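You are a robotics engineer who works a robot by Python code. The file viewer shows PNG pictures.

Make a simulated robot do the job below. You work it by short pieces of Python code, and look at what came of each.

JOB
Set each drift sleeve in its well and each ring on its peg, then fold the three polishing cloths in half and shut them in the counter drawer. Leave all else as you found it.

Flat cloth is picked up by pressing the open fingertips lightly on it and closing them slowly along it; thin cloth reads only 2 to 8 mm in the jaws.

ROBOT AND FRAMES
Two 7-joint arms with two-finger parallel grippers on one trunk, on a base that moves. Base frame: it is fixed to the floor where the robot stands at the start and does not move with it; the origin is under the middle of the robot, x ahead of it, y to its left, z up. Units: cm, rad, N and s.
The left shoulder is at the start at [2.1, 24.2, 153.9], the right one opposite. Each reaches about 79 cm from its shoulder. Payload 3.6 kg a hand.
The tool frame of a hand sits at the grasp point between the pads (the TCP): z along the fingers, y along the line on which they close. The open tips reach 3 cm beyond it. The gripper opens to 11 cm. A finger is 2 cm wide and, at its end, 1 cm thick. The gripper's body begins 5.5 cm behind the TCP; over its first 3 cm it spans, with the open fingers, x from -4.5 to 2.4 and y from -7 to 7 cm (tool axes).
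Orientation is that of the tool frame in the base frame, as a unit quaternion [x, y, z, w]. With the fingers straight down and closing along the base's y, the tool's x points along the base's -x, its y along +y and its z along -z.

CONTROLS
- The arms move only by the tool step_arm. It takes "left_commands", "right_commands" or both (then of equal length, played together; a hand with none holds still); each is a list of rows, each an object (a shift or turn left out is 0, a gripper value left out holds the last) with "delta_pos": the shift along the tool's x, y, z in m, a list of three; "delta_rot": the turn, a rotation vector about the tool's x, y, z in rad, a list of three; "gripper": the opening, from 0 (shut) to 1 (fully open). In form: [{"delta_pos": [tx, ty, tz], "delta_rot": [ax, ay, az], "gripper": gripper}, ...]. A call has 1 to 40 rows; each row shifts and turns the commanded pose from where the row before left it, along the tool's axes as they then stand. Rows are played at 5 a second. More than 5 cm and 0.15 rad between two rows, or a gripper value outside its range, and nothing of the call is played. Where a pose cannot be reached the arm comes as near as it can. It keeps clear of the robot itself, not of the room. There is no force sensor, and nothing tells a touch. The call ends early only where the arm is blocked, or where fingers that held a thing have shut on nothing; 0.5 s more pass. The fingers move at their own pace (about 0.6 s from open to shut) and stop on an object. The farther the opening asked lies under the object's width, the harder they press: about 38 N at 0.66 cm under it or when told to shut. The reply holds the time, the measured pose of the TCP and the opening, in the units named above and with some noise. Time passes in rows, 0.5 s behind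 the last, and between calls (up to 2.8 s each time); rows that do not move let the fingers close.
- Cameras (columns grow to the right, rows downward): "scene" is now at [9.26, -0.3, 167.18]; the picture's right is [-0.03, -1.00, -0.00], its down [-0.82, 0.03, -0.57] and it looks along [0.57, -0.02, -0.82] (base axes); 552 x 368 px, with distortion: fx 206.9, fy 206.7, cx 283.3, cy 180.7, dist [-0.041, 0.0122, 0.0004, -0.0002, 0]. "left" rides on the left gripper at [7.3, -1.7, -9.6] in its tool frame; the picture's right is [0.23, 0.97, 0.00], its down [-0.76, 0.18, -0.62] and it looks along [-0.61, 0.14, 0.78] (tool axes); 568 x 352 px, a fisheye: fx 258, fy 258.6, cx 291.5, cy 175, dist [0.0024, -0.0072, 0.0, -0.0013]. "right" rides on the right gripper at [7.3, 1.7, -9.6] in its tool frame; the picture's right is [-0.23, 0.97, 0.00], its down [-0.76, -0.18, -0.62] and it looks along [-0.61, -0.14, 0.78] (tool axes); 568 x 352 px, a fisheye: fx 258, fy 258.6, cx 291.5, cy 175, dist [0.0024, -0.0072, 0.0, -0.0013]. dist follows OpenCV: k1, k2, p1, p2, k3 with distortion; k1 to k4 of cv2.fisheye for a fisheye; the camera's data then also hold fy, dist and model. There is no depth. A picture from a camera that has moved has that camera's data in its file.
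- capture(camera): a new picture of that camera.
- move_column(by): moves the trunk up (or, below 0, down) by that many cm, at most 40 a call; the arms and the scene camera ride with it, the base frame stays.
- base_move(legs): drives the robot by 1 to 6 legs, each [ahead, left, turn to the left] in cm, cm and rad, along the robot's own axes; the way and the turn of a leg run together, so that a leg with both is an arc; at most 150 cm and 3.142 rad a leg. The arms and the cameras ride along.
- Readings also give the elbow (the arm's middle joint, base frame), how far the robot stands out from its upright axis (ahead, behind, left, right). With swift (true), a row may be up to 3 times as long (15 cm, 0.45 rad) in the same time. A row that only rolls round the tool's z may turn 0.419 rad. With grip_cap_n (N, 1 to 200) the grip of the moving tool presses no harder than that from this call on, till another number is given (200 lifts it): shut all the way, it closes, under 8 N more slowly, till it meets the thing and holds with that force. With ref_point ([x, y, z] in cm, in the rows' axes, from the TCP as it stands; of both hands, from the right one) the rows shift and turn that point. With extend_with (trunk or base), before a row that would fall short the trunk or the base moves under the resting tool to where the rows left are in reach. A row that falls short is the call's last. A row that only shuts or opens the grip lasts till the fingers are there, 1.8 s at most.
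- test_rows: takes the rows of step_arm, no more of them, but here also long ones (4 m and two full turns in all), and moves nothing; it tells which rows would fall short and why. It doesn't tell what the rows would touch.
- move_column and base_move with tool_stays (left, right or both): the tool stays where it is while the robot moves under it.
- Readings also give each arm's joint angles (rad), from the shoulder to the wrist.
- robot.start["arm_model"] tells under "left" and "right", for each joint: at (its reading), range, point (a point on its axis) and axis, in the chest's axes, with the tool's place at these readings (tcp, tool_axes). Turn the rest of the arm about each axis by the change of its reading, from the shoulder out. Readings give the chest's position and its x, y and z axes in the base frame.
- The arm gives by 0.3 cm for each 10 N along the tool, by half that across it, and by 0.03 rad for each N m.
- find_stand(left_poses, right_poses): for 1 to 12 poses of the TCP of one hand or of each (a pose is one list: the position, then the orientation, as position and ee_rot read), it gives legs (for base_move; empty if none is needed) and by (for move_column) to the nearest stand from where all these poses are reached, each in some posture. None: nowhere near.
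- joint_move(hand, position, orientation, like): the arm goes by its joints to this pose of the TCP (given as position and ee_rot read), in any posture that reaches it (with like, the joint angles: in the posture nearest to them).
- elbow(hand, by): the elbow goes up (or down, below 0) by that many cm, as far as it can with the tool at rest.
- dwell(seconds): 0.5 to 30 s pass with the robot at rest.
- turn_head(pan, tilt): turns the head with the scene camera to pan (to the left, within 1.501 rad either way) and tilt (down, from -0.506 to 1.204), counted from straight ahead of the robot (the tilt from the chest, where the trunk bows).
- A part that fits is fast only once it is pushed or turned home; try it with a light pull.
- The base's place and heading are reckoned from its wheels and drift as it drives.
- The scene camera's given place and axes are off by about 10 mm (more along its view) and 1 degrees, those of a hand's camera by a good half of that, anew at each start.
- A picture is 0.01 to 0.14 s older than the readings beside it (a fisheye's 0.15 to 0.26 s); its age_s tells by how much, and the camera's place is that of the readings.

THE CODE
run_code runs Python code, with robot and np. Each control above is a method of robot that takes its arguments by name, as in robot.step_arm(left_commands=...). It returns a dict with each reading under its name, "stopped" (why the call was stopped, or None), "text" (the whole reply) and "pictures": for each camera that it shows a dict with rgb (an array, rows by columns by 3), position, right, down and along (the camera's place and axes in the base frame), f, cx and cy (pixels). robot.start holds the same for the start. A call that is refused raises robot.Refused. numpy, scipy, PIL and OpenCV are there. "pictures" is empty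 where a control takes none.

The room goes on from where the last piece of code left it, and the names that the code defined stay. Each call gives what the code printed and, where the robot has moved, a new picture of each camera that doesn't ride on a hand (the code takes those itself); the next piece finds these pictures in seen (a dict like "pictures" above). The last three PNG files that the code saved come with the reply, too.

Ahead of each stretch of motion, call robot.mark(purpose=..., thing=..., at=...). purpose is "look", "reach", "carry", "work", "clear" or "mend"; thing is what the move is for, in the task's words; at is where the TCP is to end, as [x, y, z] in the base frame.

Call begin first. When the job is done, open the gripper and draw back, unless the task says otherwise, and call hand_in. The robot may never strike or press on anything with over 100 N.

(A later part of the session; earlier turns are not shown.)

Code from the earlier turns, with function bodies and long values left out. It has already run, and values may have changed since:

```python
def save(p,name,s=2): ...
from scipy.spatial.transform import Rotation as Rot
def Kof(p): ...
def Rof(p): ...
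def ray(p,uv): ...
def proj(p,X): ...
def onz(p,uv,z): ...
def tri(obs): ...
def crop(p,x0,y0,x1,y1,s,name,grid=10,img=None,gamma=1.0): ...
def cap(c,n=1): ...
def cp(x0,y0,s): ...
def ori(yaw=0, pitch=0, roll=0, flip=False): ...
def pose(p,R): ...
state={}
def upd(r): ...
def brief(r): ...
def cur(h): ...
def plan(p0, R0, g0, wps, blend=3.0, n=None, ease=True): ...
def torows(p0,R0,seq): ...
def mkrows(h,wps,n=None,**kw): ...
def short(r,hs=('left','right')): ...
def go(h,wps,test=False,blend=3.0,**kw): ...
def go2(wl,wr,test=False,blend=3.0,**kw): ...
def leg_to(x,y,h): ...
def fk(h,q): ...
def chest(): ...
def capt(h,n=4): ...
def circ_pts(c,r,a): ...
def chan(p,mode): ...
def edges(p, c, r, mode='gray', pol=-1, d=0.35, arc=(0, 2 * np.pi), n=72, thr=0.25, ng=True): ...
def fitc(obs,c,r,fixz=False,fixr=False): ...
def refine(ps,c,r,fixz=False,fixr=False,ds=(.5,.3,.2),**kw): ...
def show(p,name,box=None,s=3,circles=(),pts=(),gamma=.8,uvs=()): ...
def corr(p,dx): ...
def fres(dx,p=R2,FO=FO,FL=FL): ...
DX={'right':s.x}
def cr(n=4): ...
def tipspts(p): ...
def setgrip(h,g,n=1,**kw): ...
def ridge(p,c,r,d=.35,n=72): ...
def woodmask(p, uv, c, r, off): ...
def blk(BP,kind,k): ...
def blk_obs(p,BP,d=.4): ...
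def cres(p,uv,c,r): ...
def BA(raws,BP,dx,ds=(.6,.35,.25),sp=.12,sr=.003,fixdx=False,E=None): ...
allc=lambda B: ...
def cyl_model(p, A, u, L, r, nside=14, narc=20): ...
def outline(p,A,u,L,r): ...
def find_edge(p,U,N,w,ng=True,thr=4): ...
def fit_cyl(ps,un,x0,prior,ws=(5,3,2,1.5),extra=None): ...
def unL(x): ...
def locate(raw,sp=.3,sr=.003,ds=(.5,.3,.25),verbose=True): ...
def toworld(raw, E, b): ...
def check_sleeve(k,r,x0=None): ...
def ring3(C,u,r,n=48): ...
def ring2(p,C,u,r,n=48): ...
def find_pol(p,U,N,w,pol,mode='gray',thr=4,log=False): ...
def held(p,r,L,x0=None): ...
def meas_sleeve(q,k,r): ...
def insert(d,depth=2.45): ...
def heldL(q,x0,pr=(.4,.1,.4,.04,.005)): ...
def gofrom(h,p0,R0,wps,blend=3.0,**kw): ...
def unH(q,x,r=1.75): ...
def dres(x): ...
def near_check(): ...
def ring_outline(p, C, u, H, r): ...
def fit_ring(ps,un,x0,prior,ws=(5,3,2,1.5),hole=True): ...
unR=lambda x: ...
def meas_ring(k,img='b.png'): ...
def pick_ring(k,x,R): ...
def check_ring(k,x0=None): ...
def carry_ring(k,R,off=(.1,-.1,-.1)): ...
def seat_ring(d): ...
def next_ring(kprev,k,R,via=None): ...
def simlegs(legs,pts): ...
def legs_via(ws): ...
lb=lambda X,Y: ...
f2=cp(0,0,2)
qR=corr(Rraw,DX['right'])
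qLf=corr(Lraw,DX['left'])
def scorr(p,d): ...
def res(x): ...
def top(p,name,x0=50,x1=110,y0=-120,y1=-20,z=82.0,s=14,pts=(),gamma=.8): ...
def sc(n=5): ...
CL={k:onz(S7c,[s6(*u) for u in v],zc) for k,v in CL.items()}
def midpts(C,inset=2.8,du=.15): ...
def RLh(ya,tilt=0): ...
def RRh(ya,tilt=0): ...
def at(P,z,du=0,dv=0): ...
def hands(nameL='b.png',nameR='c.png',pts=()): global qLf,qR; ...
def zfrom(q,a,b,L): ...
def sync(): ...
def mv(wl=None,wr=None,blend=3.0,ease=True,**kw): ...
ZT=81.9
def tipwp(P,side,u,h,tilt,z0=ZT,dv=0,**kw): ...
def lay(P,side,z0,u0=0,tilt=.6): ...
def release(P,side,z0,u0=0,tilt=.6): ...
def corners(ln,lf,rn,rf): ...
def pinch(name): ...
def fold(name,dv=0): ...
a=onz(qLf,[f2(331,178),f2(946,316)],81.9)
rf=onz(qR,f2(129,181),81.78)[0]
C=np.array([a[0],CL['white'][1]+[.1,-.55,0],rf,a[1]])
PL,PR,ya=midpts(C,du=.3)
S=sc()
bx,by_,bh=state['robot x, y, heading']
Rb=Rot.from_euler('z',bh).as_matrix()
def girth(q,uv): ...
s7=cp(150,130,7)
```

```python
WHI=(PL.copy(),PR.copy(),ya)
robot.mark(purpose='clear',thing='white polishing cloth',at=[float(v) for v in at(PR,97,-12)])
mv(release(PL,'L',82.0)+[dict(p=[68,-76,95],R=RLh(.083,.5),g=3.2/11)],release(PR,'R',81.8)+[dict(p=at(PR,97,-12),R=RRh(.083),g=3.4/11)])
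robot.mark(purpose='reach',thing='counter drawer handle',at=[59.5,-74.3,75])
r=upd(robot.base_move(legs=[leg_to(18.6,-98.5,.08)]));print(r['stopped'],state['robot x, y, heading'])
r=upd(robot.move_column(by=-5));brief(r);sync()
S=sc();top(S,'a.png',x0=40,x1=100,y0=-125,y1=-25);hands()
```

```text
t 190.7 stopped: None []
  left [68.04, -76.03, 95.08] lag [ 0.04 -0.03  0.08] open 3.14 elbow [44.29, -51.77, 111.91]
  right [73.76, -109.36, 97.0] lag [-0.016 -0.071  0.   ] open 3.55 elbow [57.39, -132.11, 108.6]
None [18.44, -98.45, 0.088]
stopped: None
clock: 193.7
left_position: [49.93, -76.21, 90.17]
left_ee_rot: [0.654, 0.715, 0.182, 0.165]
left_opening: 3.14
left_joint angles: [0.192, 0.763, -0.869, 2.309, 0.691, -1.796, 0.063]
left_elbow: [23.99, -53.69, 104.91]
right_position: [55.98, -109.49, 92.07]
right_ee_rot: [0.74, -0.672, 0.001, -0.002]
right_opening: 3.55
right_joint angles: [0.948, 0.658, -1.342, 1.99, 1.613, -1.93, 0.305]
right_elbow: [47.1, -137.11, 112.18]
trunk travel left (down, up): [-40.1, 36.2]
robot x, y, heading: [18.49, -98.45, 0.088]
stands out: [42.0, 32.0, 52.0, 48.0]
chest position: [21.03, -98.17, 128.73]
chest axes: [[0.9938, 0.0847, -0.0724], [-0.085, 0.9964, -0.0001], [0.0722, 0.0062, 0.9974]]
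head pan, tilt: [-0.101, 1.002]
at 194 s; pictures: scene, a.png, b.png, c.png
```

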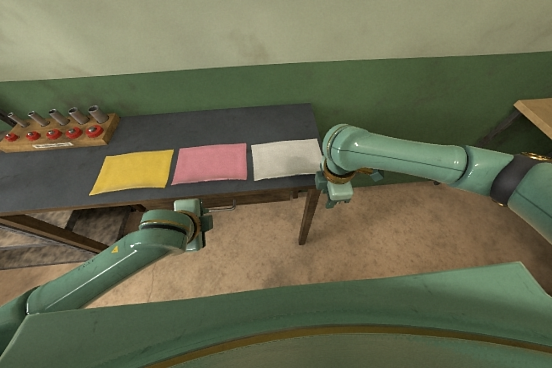

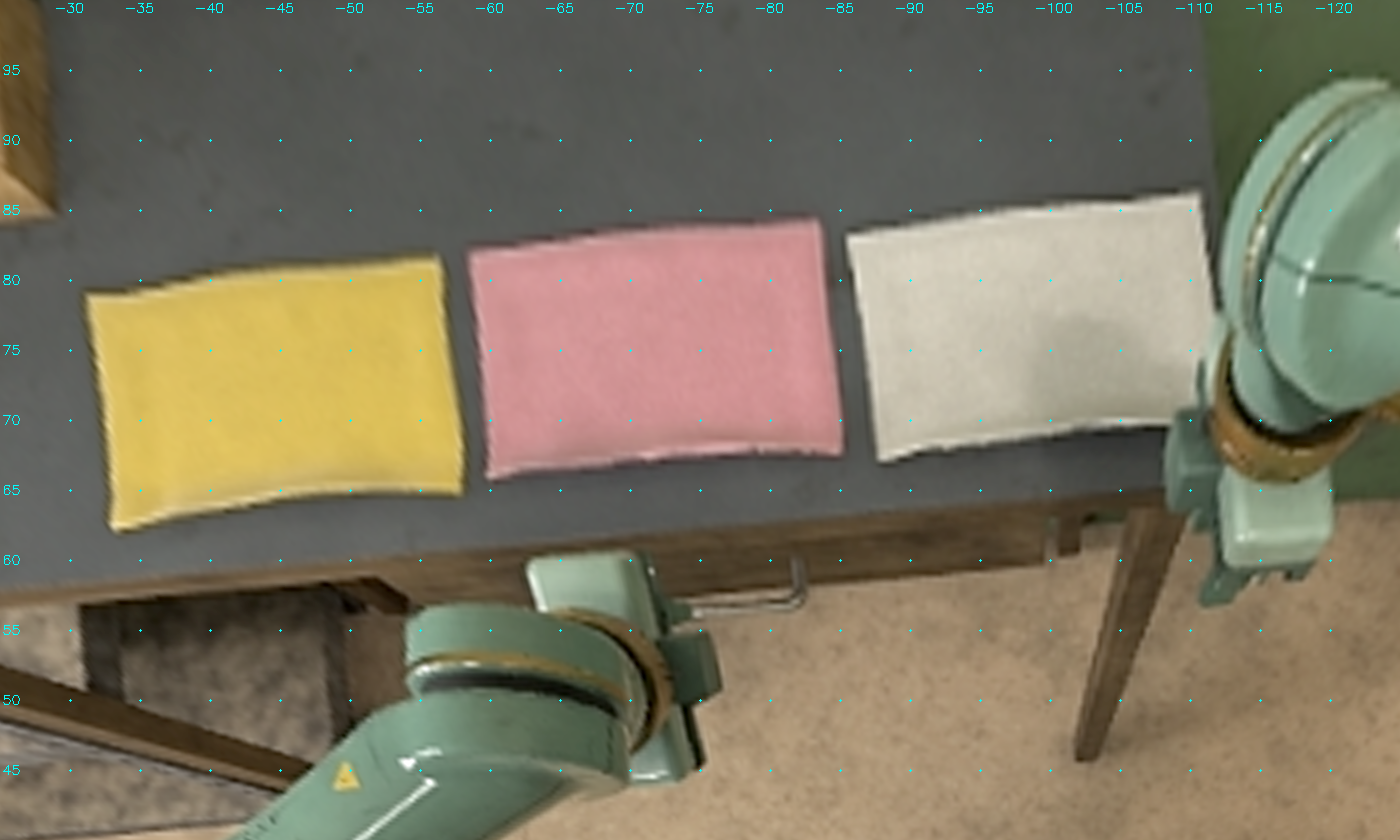

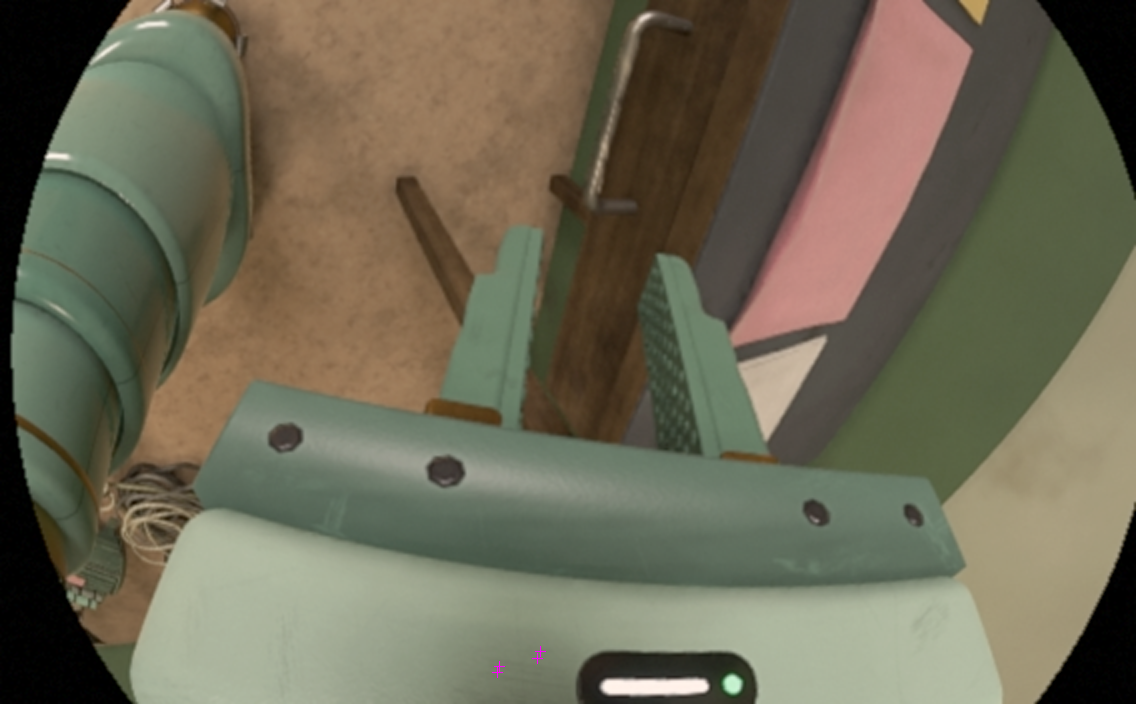

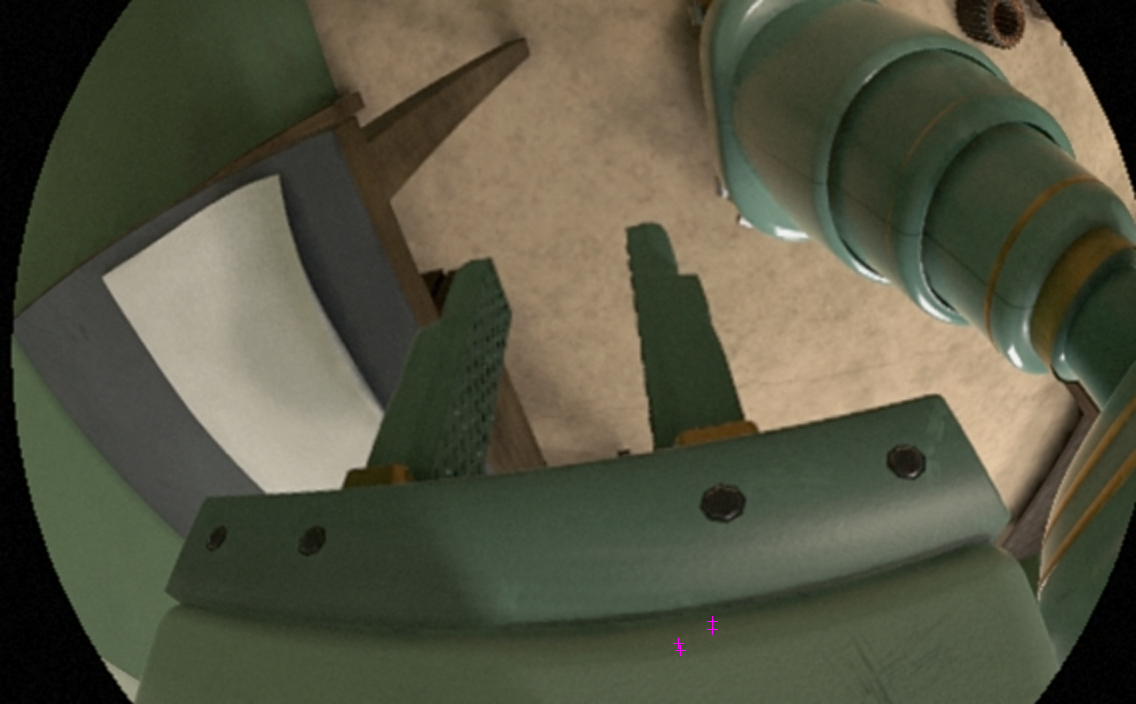

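```python
uvR=proj(S,[100-603/14,-25-800/14,82])[0];HR_,e=tri([(S,uvR),(qLf,f2(595,205))]);print(HR_,e)
print(onz(qLf,[f2(641,23),f2(616,110),f2(595,205),f2(692,25),f2(637,207)],73.8))
tv=lambda X,Y:np.array([100-Y/14,-25-X/14])
e1,e2=onz(S,proj(S,[[*tv(10,590),82],[*tv(1150,488),82]]),81.8);print(e1,e2,np.arctan2(e2[0]-e1[0],e1[1]-e2[1]))
```

```text
[ 60.948 -79.848  73.499] [0.09, 0.09]
[[ 59.666 -68.506  73.8  ]
 [ 60.024 -73.703  73.8  ]
 [ 60.825 -79.711  73.8  ]
 [ 63.02  -67.497  73.8  ]
 [ 64.043 -79.536  73.8  ]]
[ 57.953 -25.468  81.8  ] [  65.263 -107.175   81.8  ] 0.08923606281881633
at 194 s; pictures: none, as the robot has not moved
```

```python
ya=.089;eu=np.array([np.cos(ya),np.sin(ya),0]);ev=np.array([-np.sin(ya),np.cos(ya),0])
HB=np.array([60.2,-74.0,73.65]);Rh=RLh(ya,.85);gh=HB-1.6*Rh[:,2]
go('left',[dict(p=gh-4*Rh[:,2],R=Rh),dict(p=gh),dict(p=gh-30*eu)],test=True)
mv([dict(p=gh-4*Rh[:,2],R=Rh,g=3.3/11,v=3)])
qL1=qLf;qLf=corr(capt('left',3),DX['left'])
show(qLf,'b.png',s=3,pts=[HB+ev*t for t in(-5,-2.5,0,2.5,5)])
```

```text
14 every row is in reach
t 195.5 stopped: None []
  left [56.05, -74.42, 77.29] lag [ 0.041 -0.046 -0.056] open 3.14 elbow [23.61, -56.9, 102.39]
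at 196 s; pictures: scene, b.png
```

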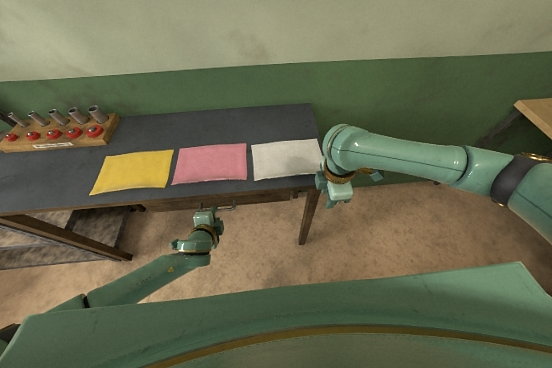

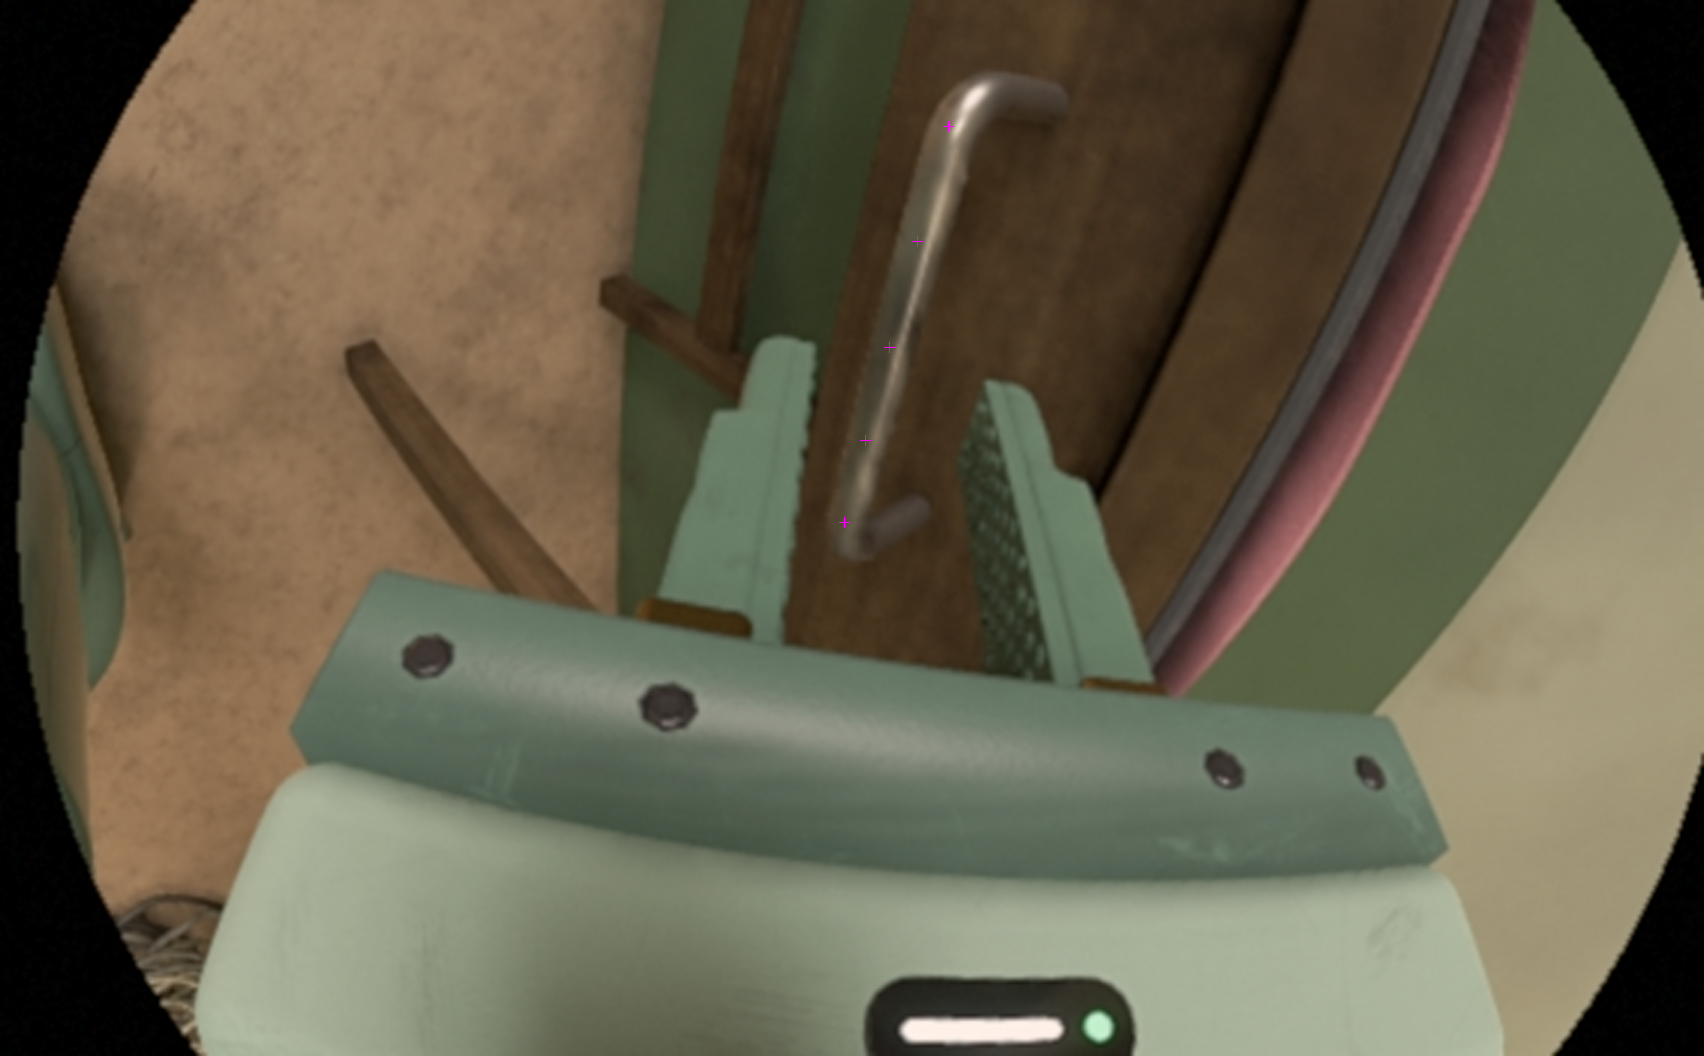

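```python
mv([dict(p=gh,v=1.6)])
setgrip('left',0)
assert .6<state['left_opening']<1.5
robot.mark(purpose='work',thing='pull the counter drawer open',at=[float(v) for v in gh-29*eu])
mv([dict(p=gh-2*eu,v=1,b=0),dict(p=gh-22*eu,v=2.5)])
S=sc();save(S,'a.png',3);qLf=corr(capt('left',3),DX['left']);show(qLf,'b.png',s=2)
```

```text
t 197.3 stopped: None []
  left [58.92, -73.99, 74.61] lag [-0.083  0.117 -0.096] open 3.14 elbow [25.89, -58.71, 101.62]
t 197.9 stopped: None ["left joints allow a turn about the tool's z of: [4.363, -2.793]"]
  left [59.04, -74.0, 74.78] [0.614, 0.673, 0.305, 0.279] open 0.96 elbow [25.88, -58.7, 101.7] q [0.246, 0.572, -1.031, 1.513, -0.248, -0.895, 0.127]
t 200.5 stopped: None []
  left [37.26, -75.85, 74.82] lag [0.17  0.212 0.114] open 0.96 elbow [12.1, -56.4, 104.2]
at 200 s; pictures: scene, a.png, b.png
```

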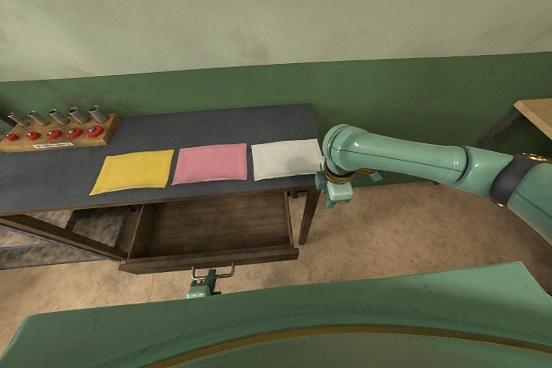

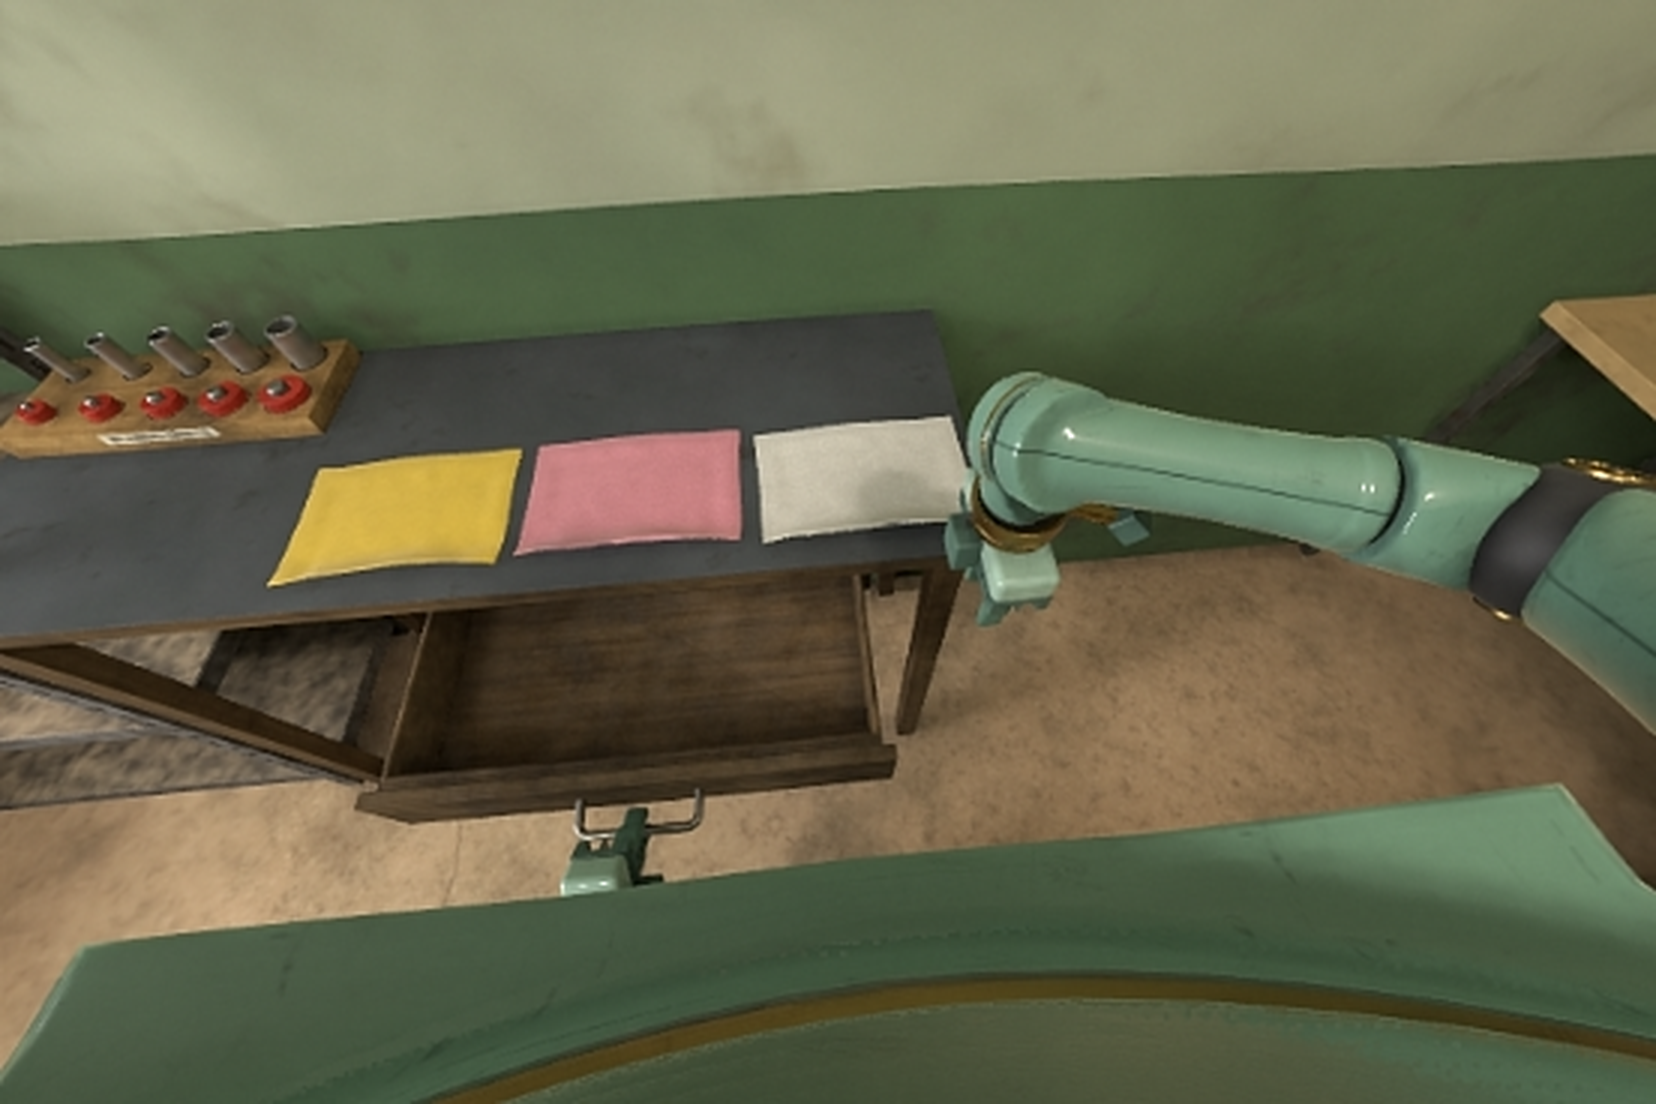

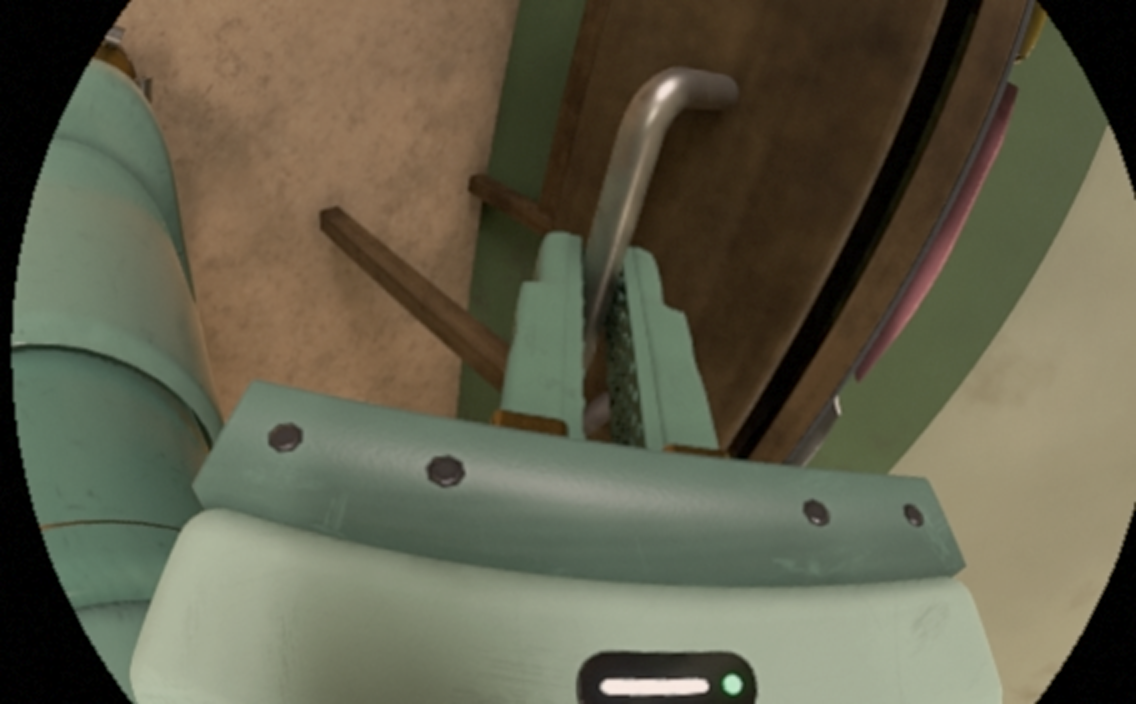

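```python
for D in (25,27.5,30):
    r=mv([dict(p=gh-D*eu,v=.9)],ease=False,grip_cap_n=16)
    lag=(np.array(state['left_position'])-(gh-D*eu))@eu
    if lag>.4 or r['stopped'] or abs(state['left_opening']-.98)>.2: break
print(D,lag)
S=sc();crop(S,90,150,340,310,6,'a.png',gamma=.6);qLf=corr(capt('left',3),DX['left']);show(qLf,'b.png',s=2)
qR=corr(capt('right',3),DX['right']);show(qR,'c.png',s=2)
```

```text
t 201.6 stopped: None []
  left [34.27, -76.14, 74.86] lag [0.168 0.189 0.154] open 0.99 elbow [10.9, -56.3, 104.8]
t 202.5 stopped: None []
  left [31.81, -76.34, 74.85] lag [0.198 0.211 0.144] open 0.99 elbow [9.6, -56.4, 105.2]
t 203.5 stopped: None []
  left [29.3, -76.55, 74.85] lag [0.179 0.223 0.144] open 0.99 elbow [8.38, -56.6, 105.7]
30 0.19769683210105837
at 204 s; pictures: scene, a.png, b.png, c.png
```

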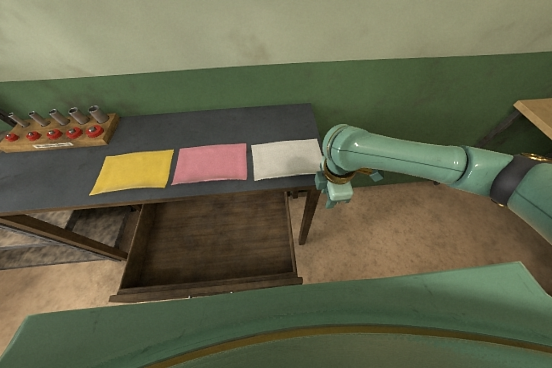

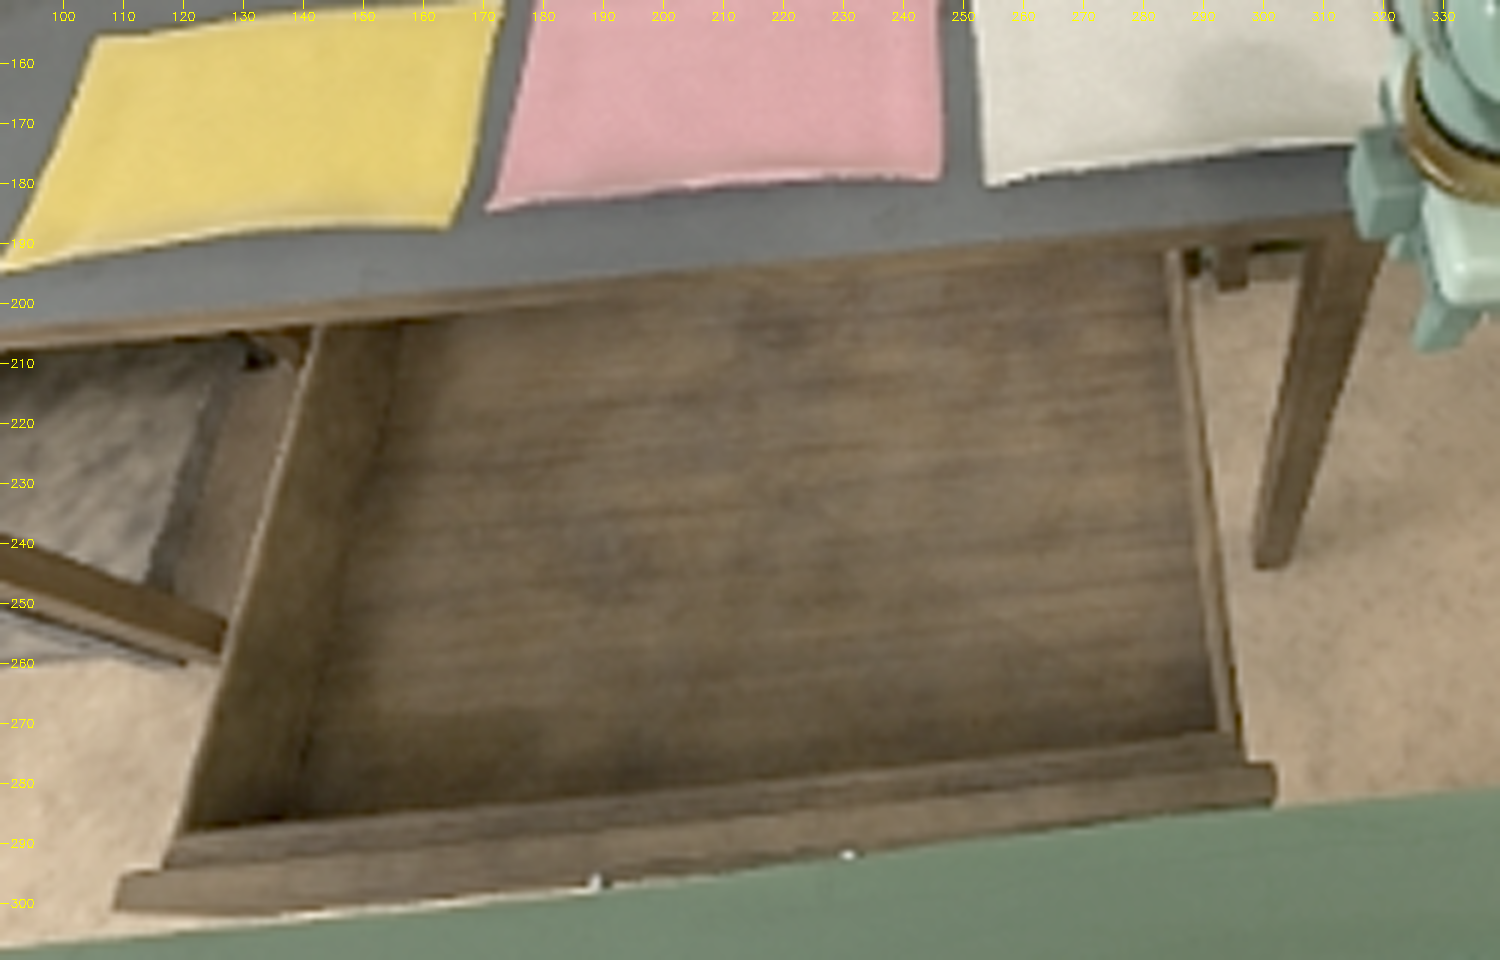

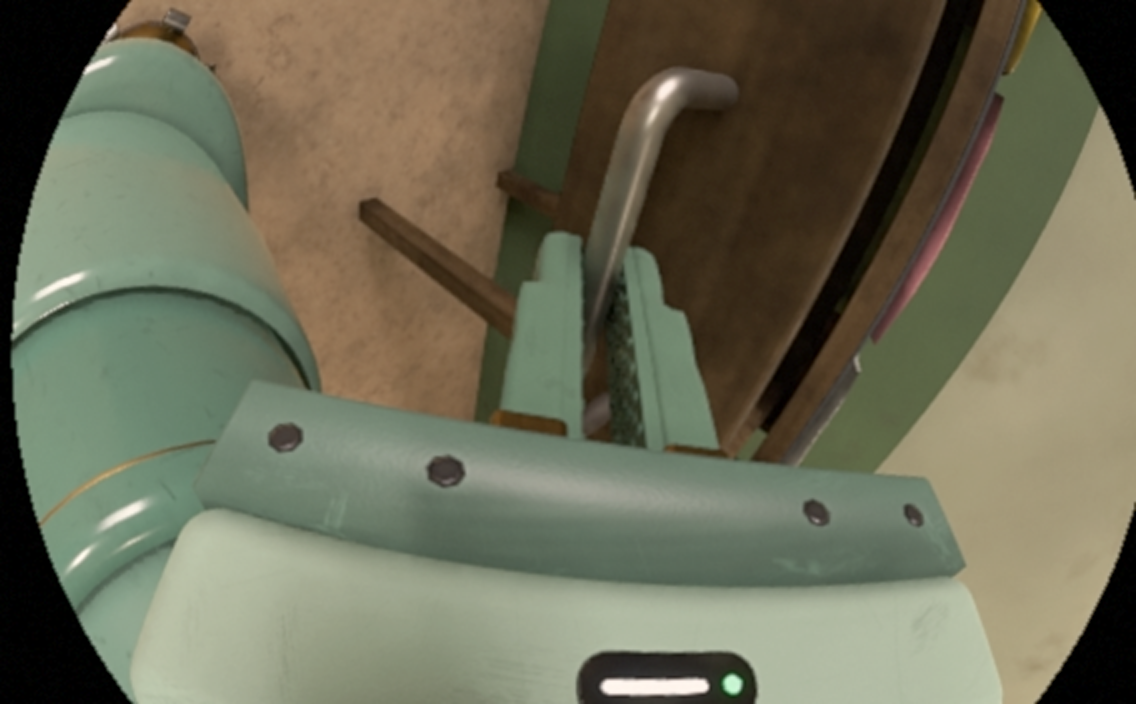

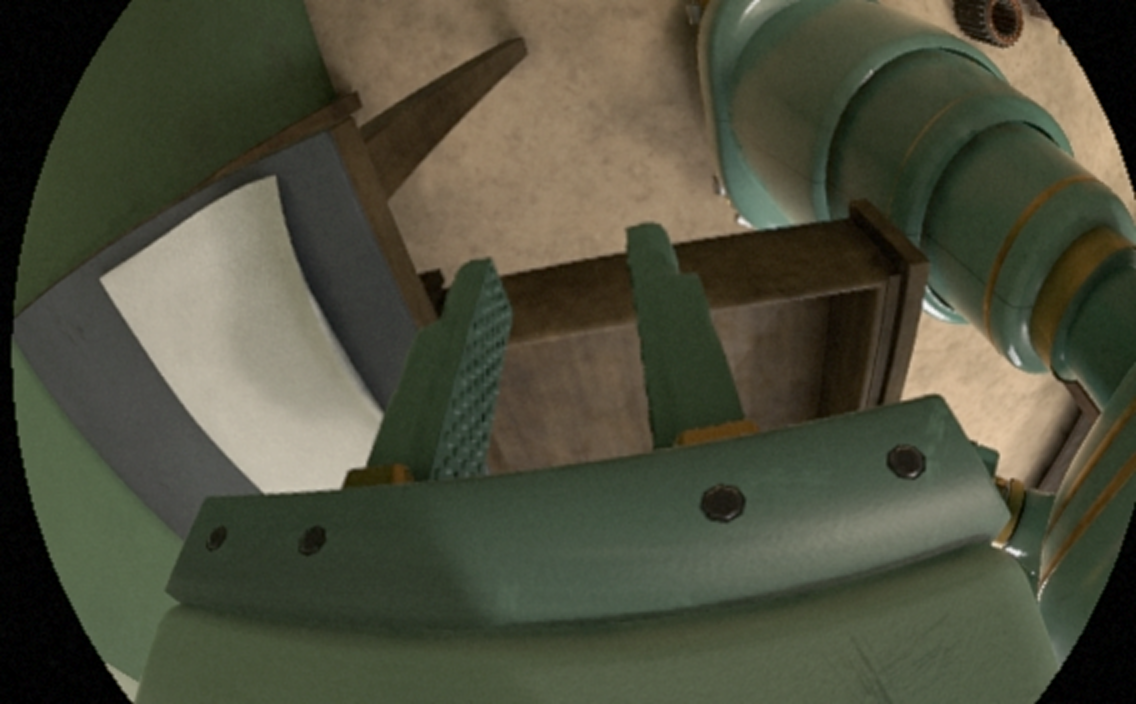

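```python
S=sc()
show(S,'a.png',s=2)
hands()
print(state['left_position'],state['right_position'],state['robot x, y, heading'],state['chest position'],ZT)
```

```text
[29.3, -76.55, 74.85] [56.01, -109.49, 92.03] [18.51, -98.23, 0.086] [21.02, -98.16, 128.78] 81.9
at 204 s; pictures: a.png, b.png, c.png
```

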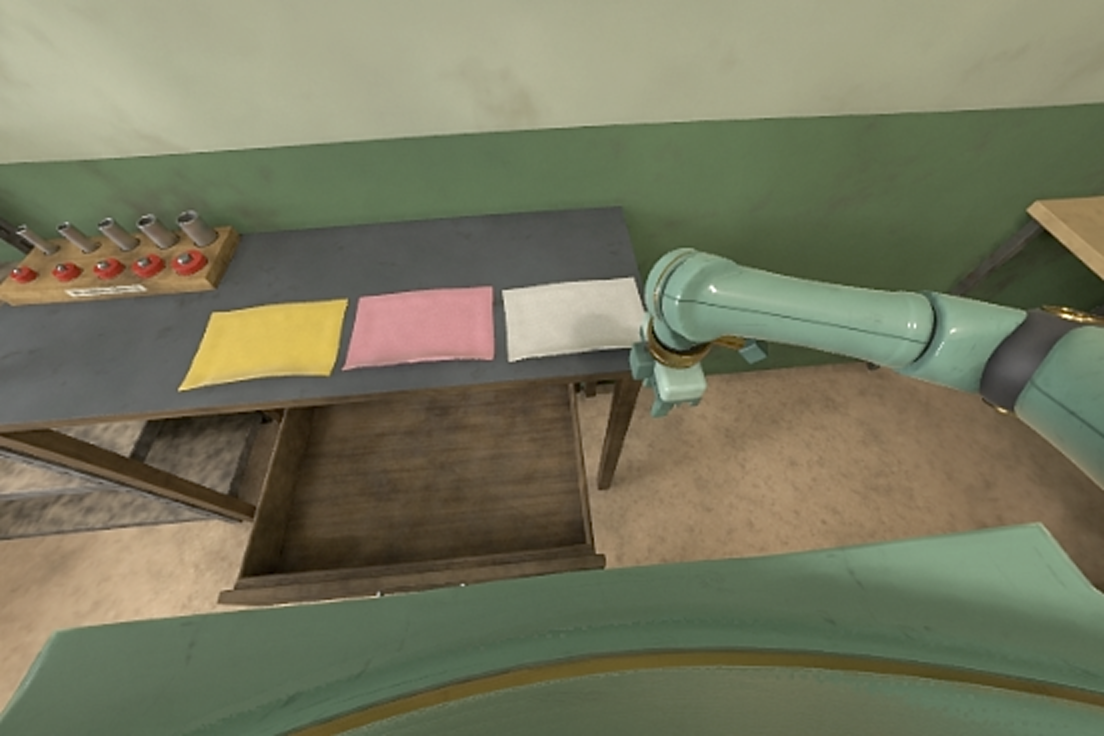

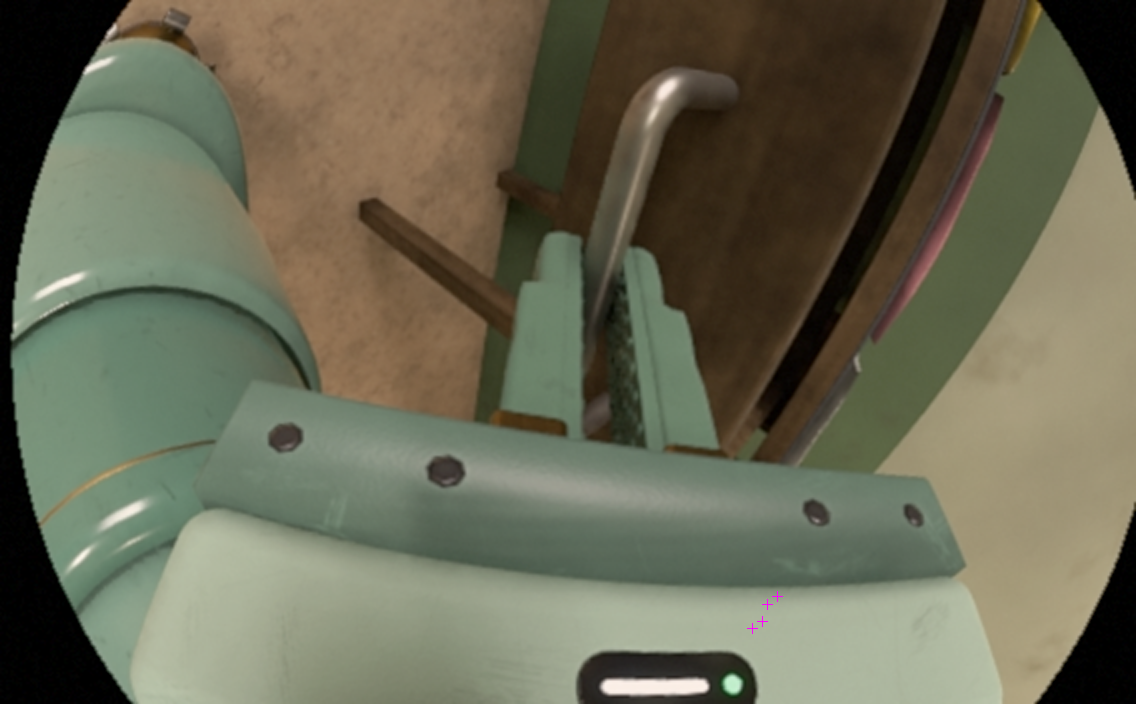

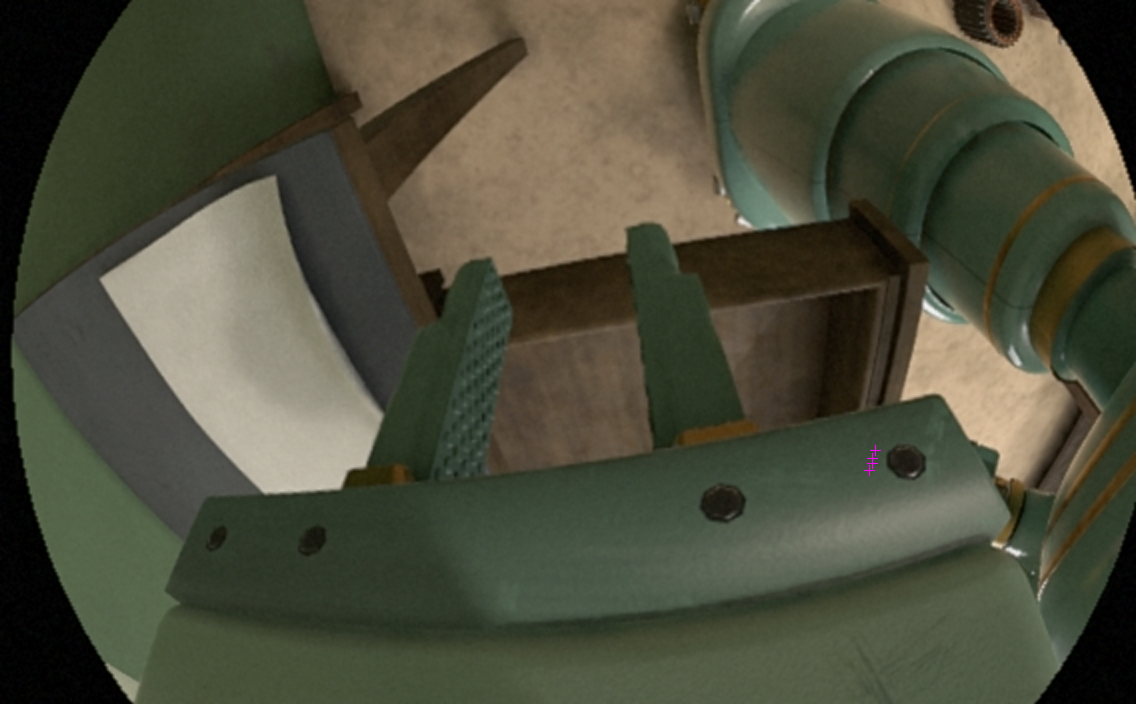

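```python
crop(S,100,175,320,315,6,'a.png',gamma=.6)
crop(qR,360,80,480,220,8,'b.png',gamma=.55)
crop(qR,190,110,310,250,8,'c.png',gamma=.55)
```

```text
at 204 s; pictures: a.png, b.png, c.png
```

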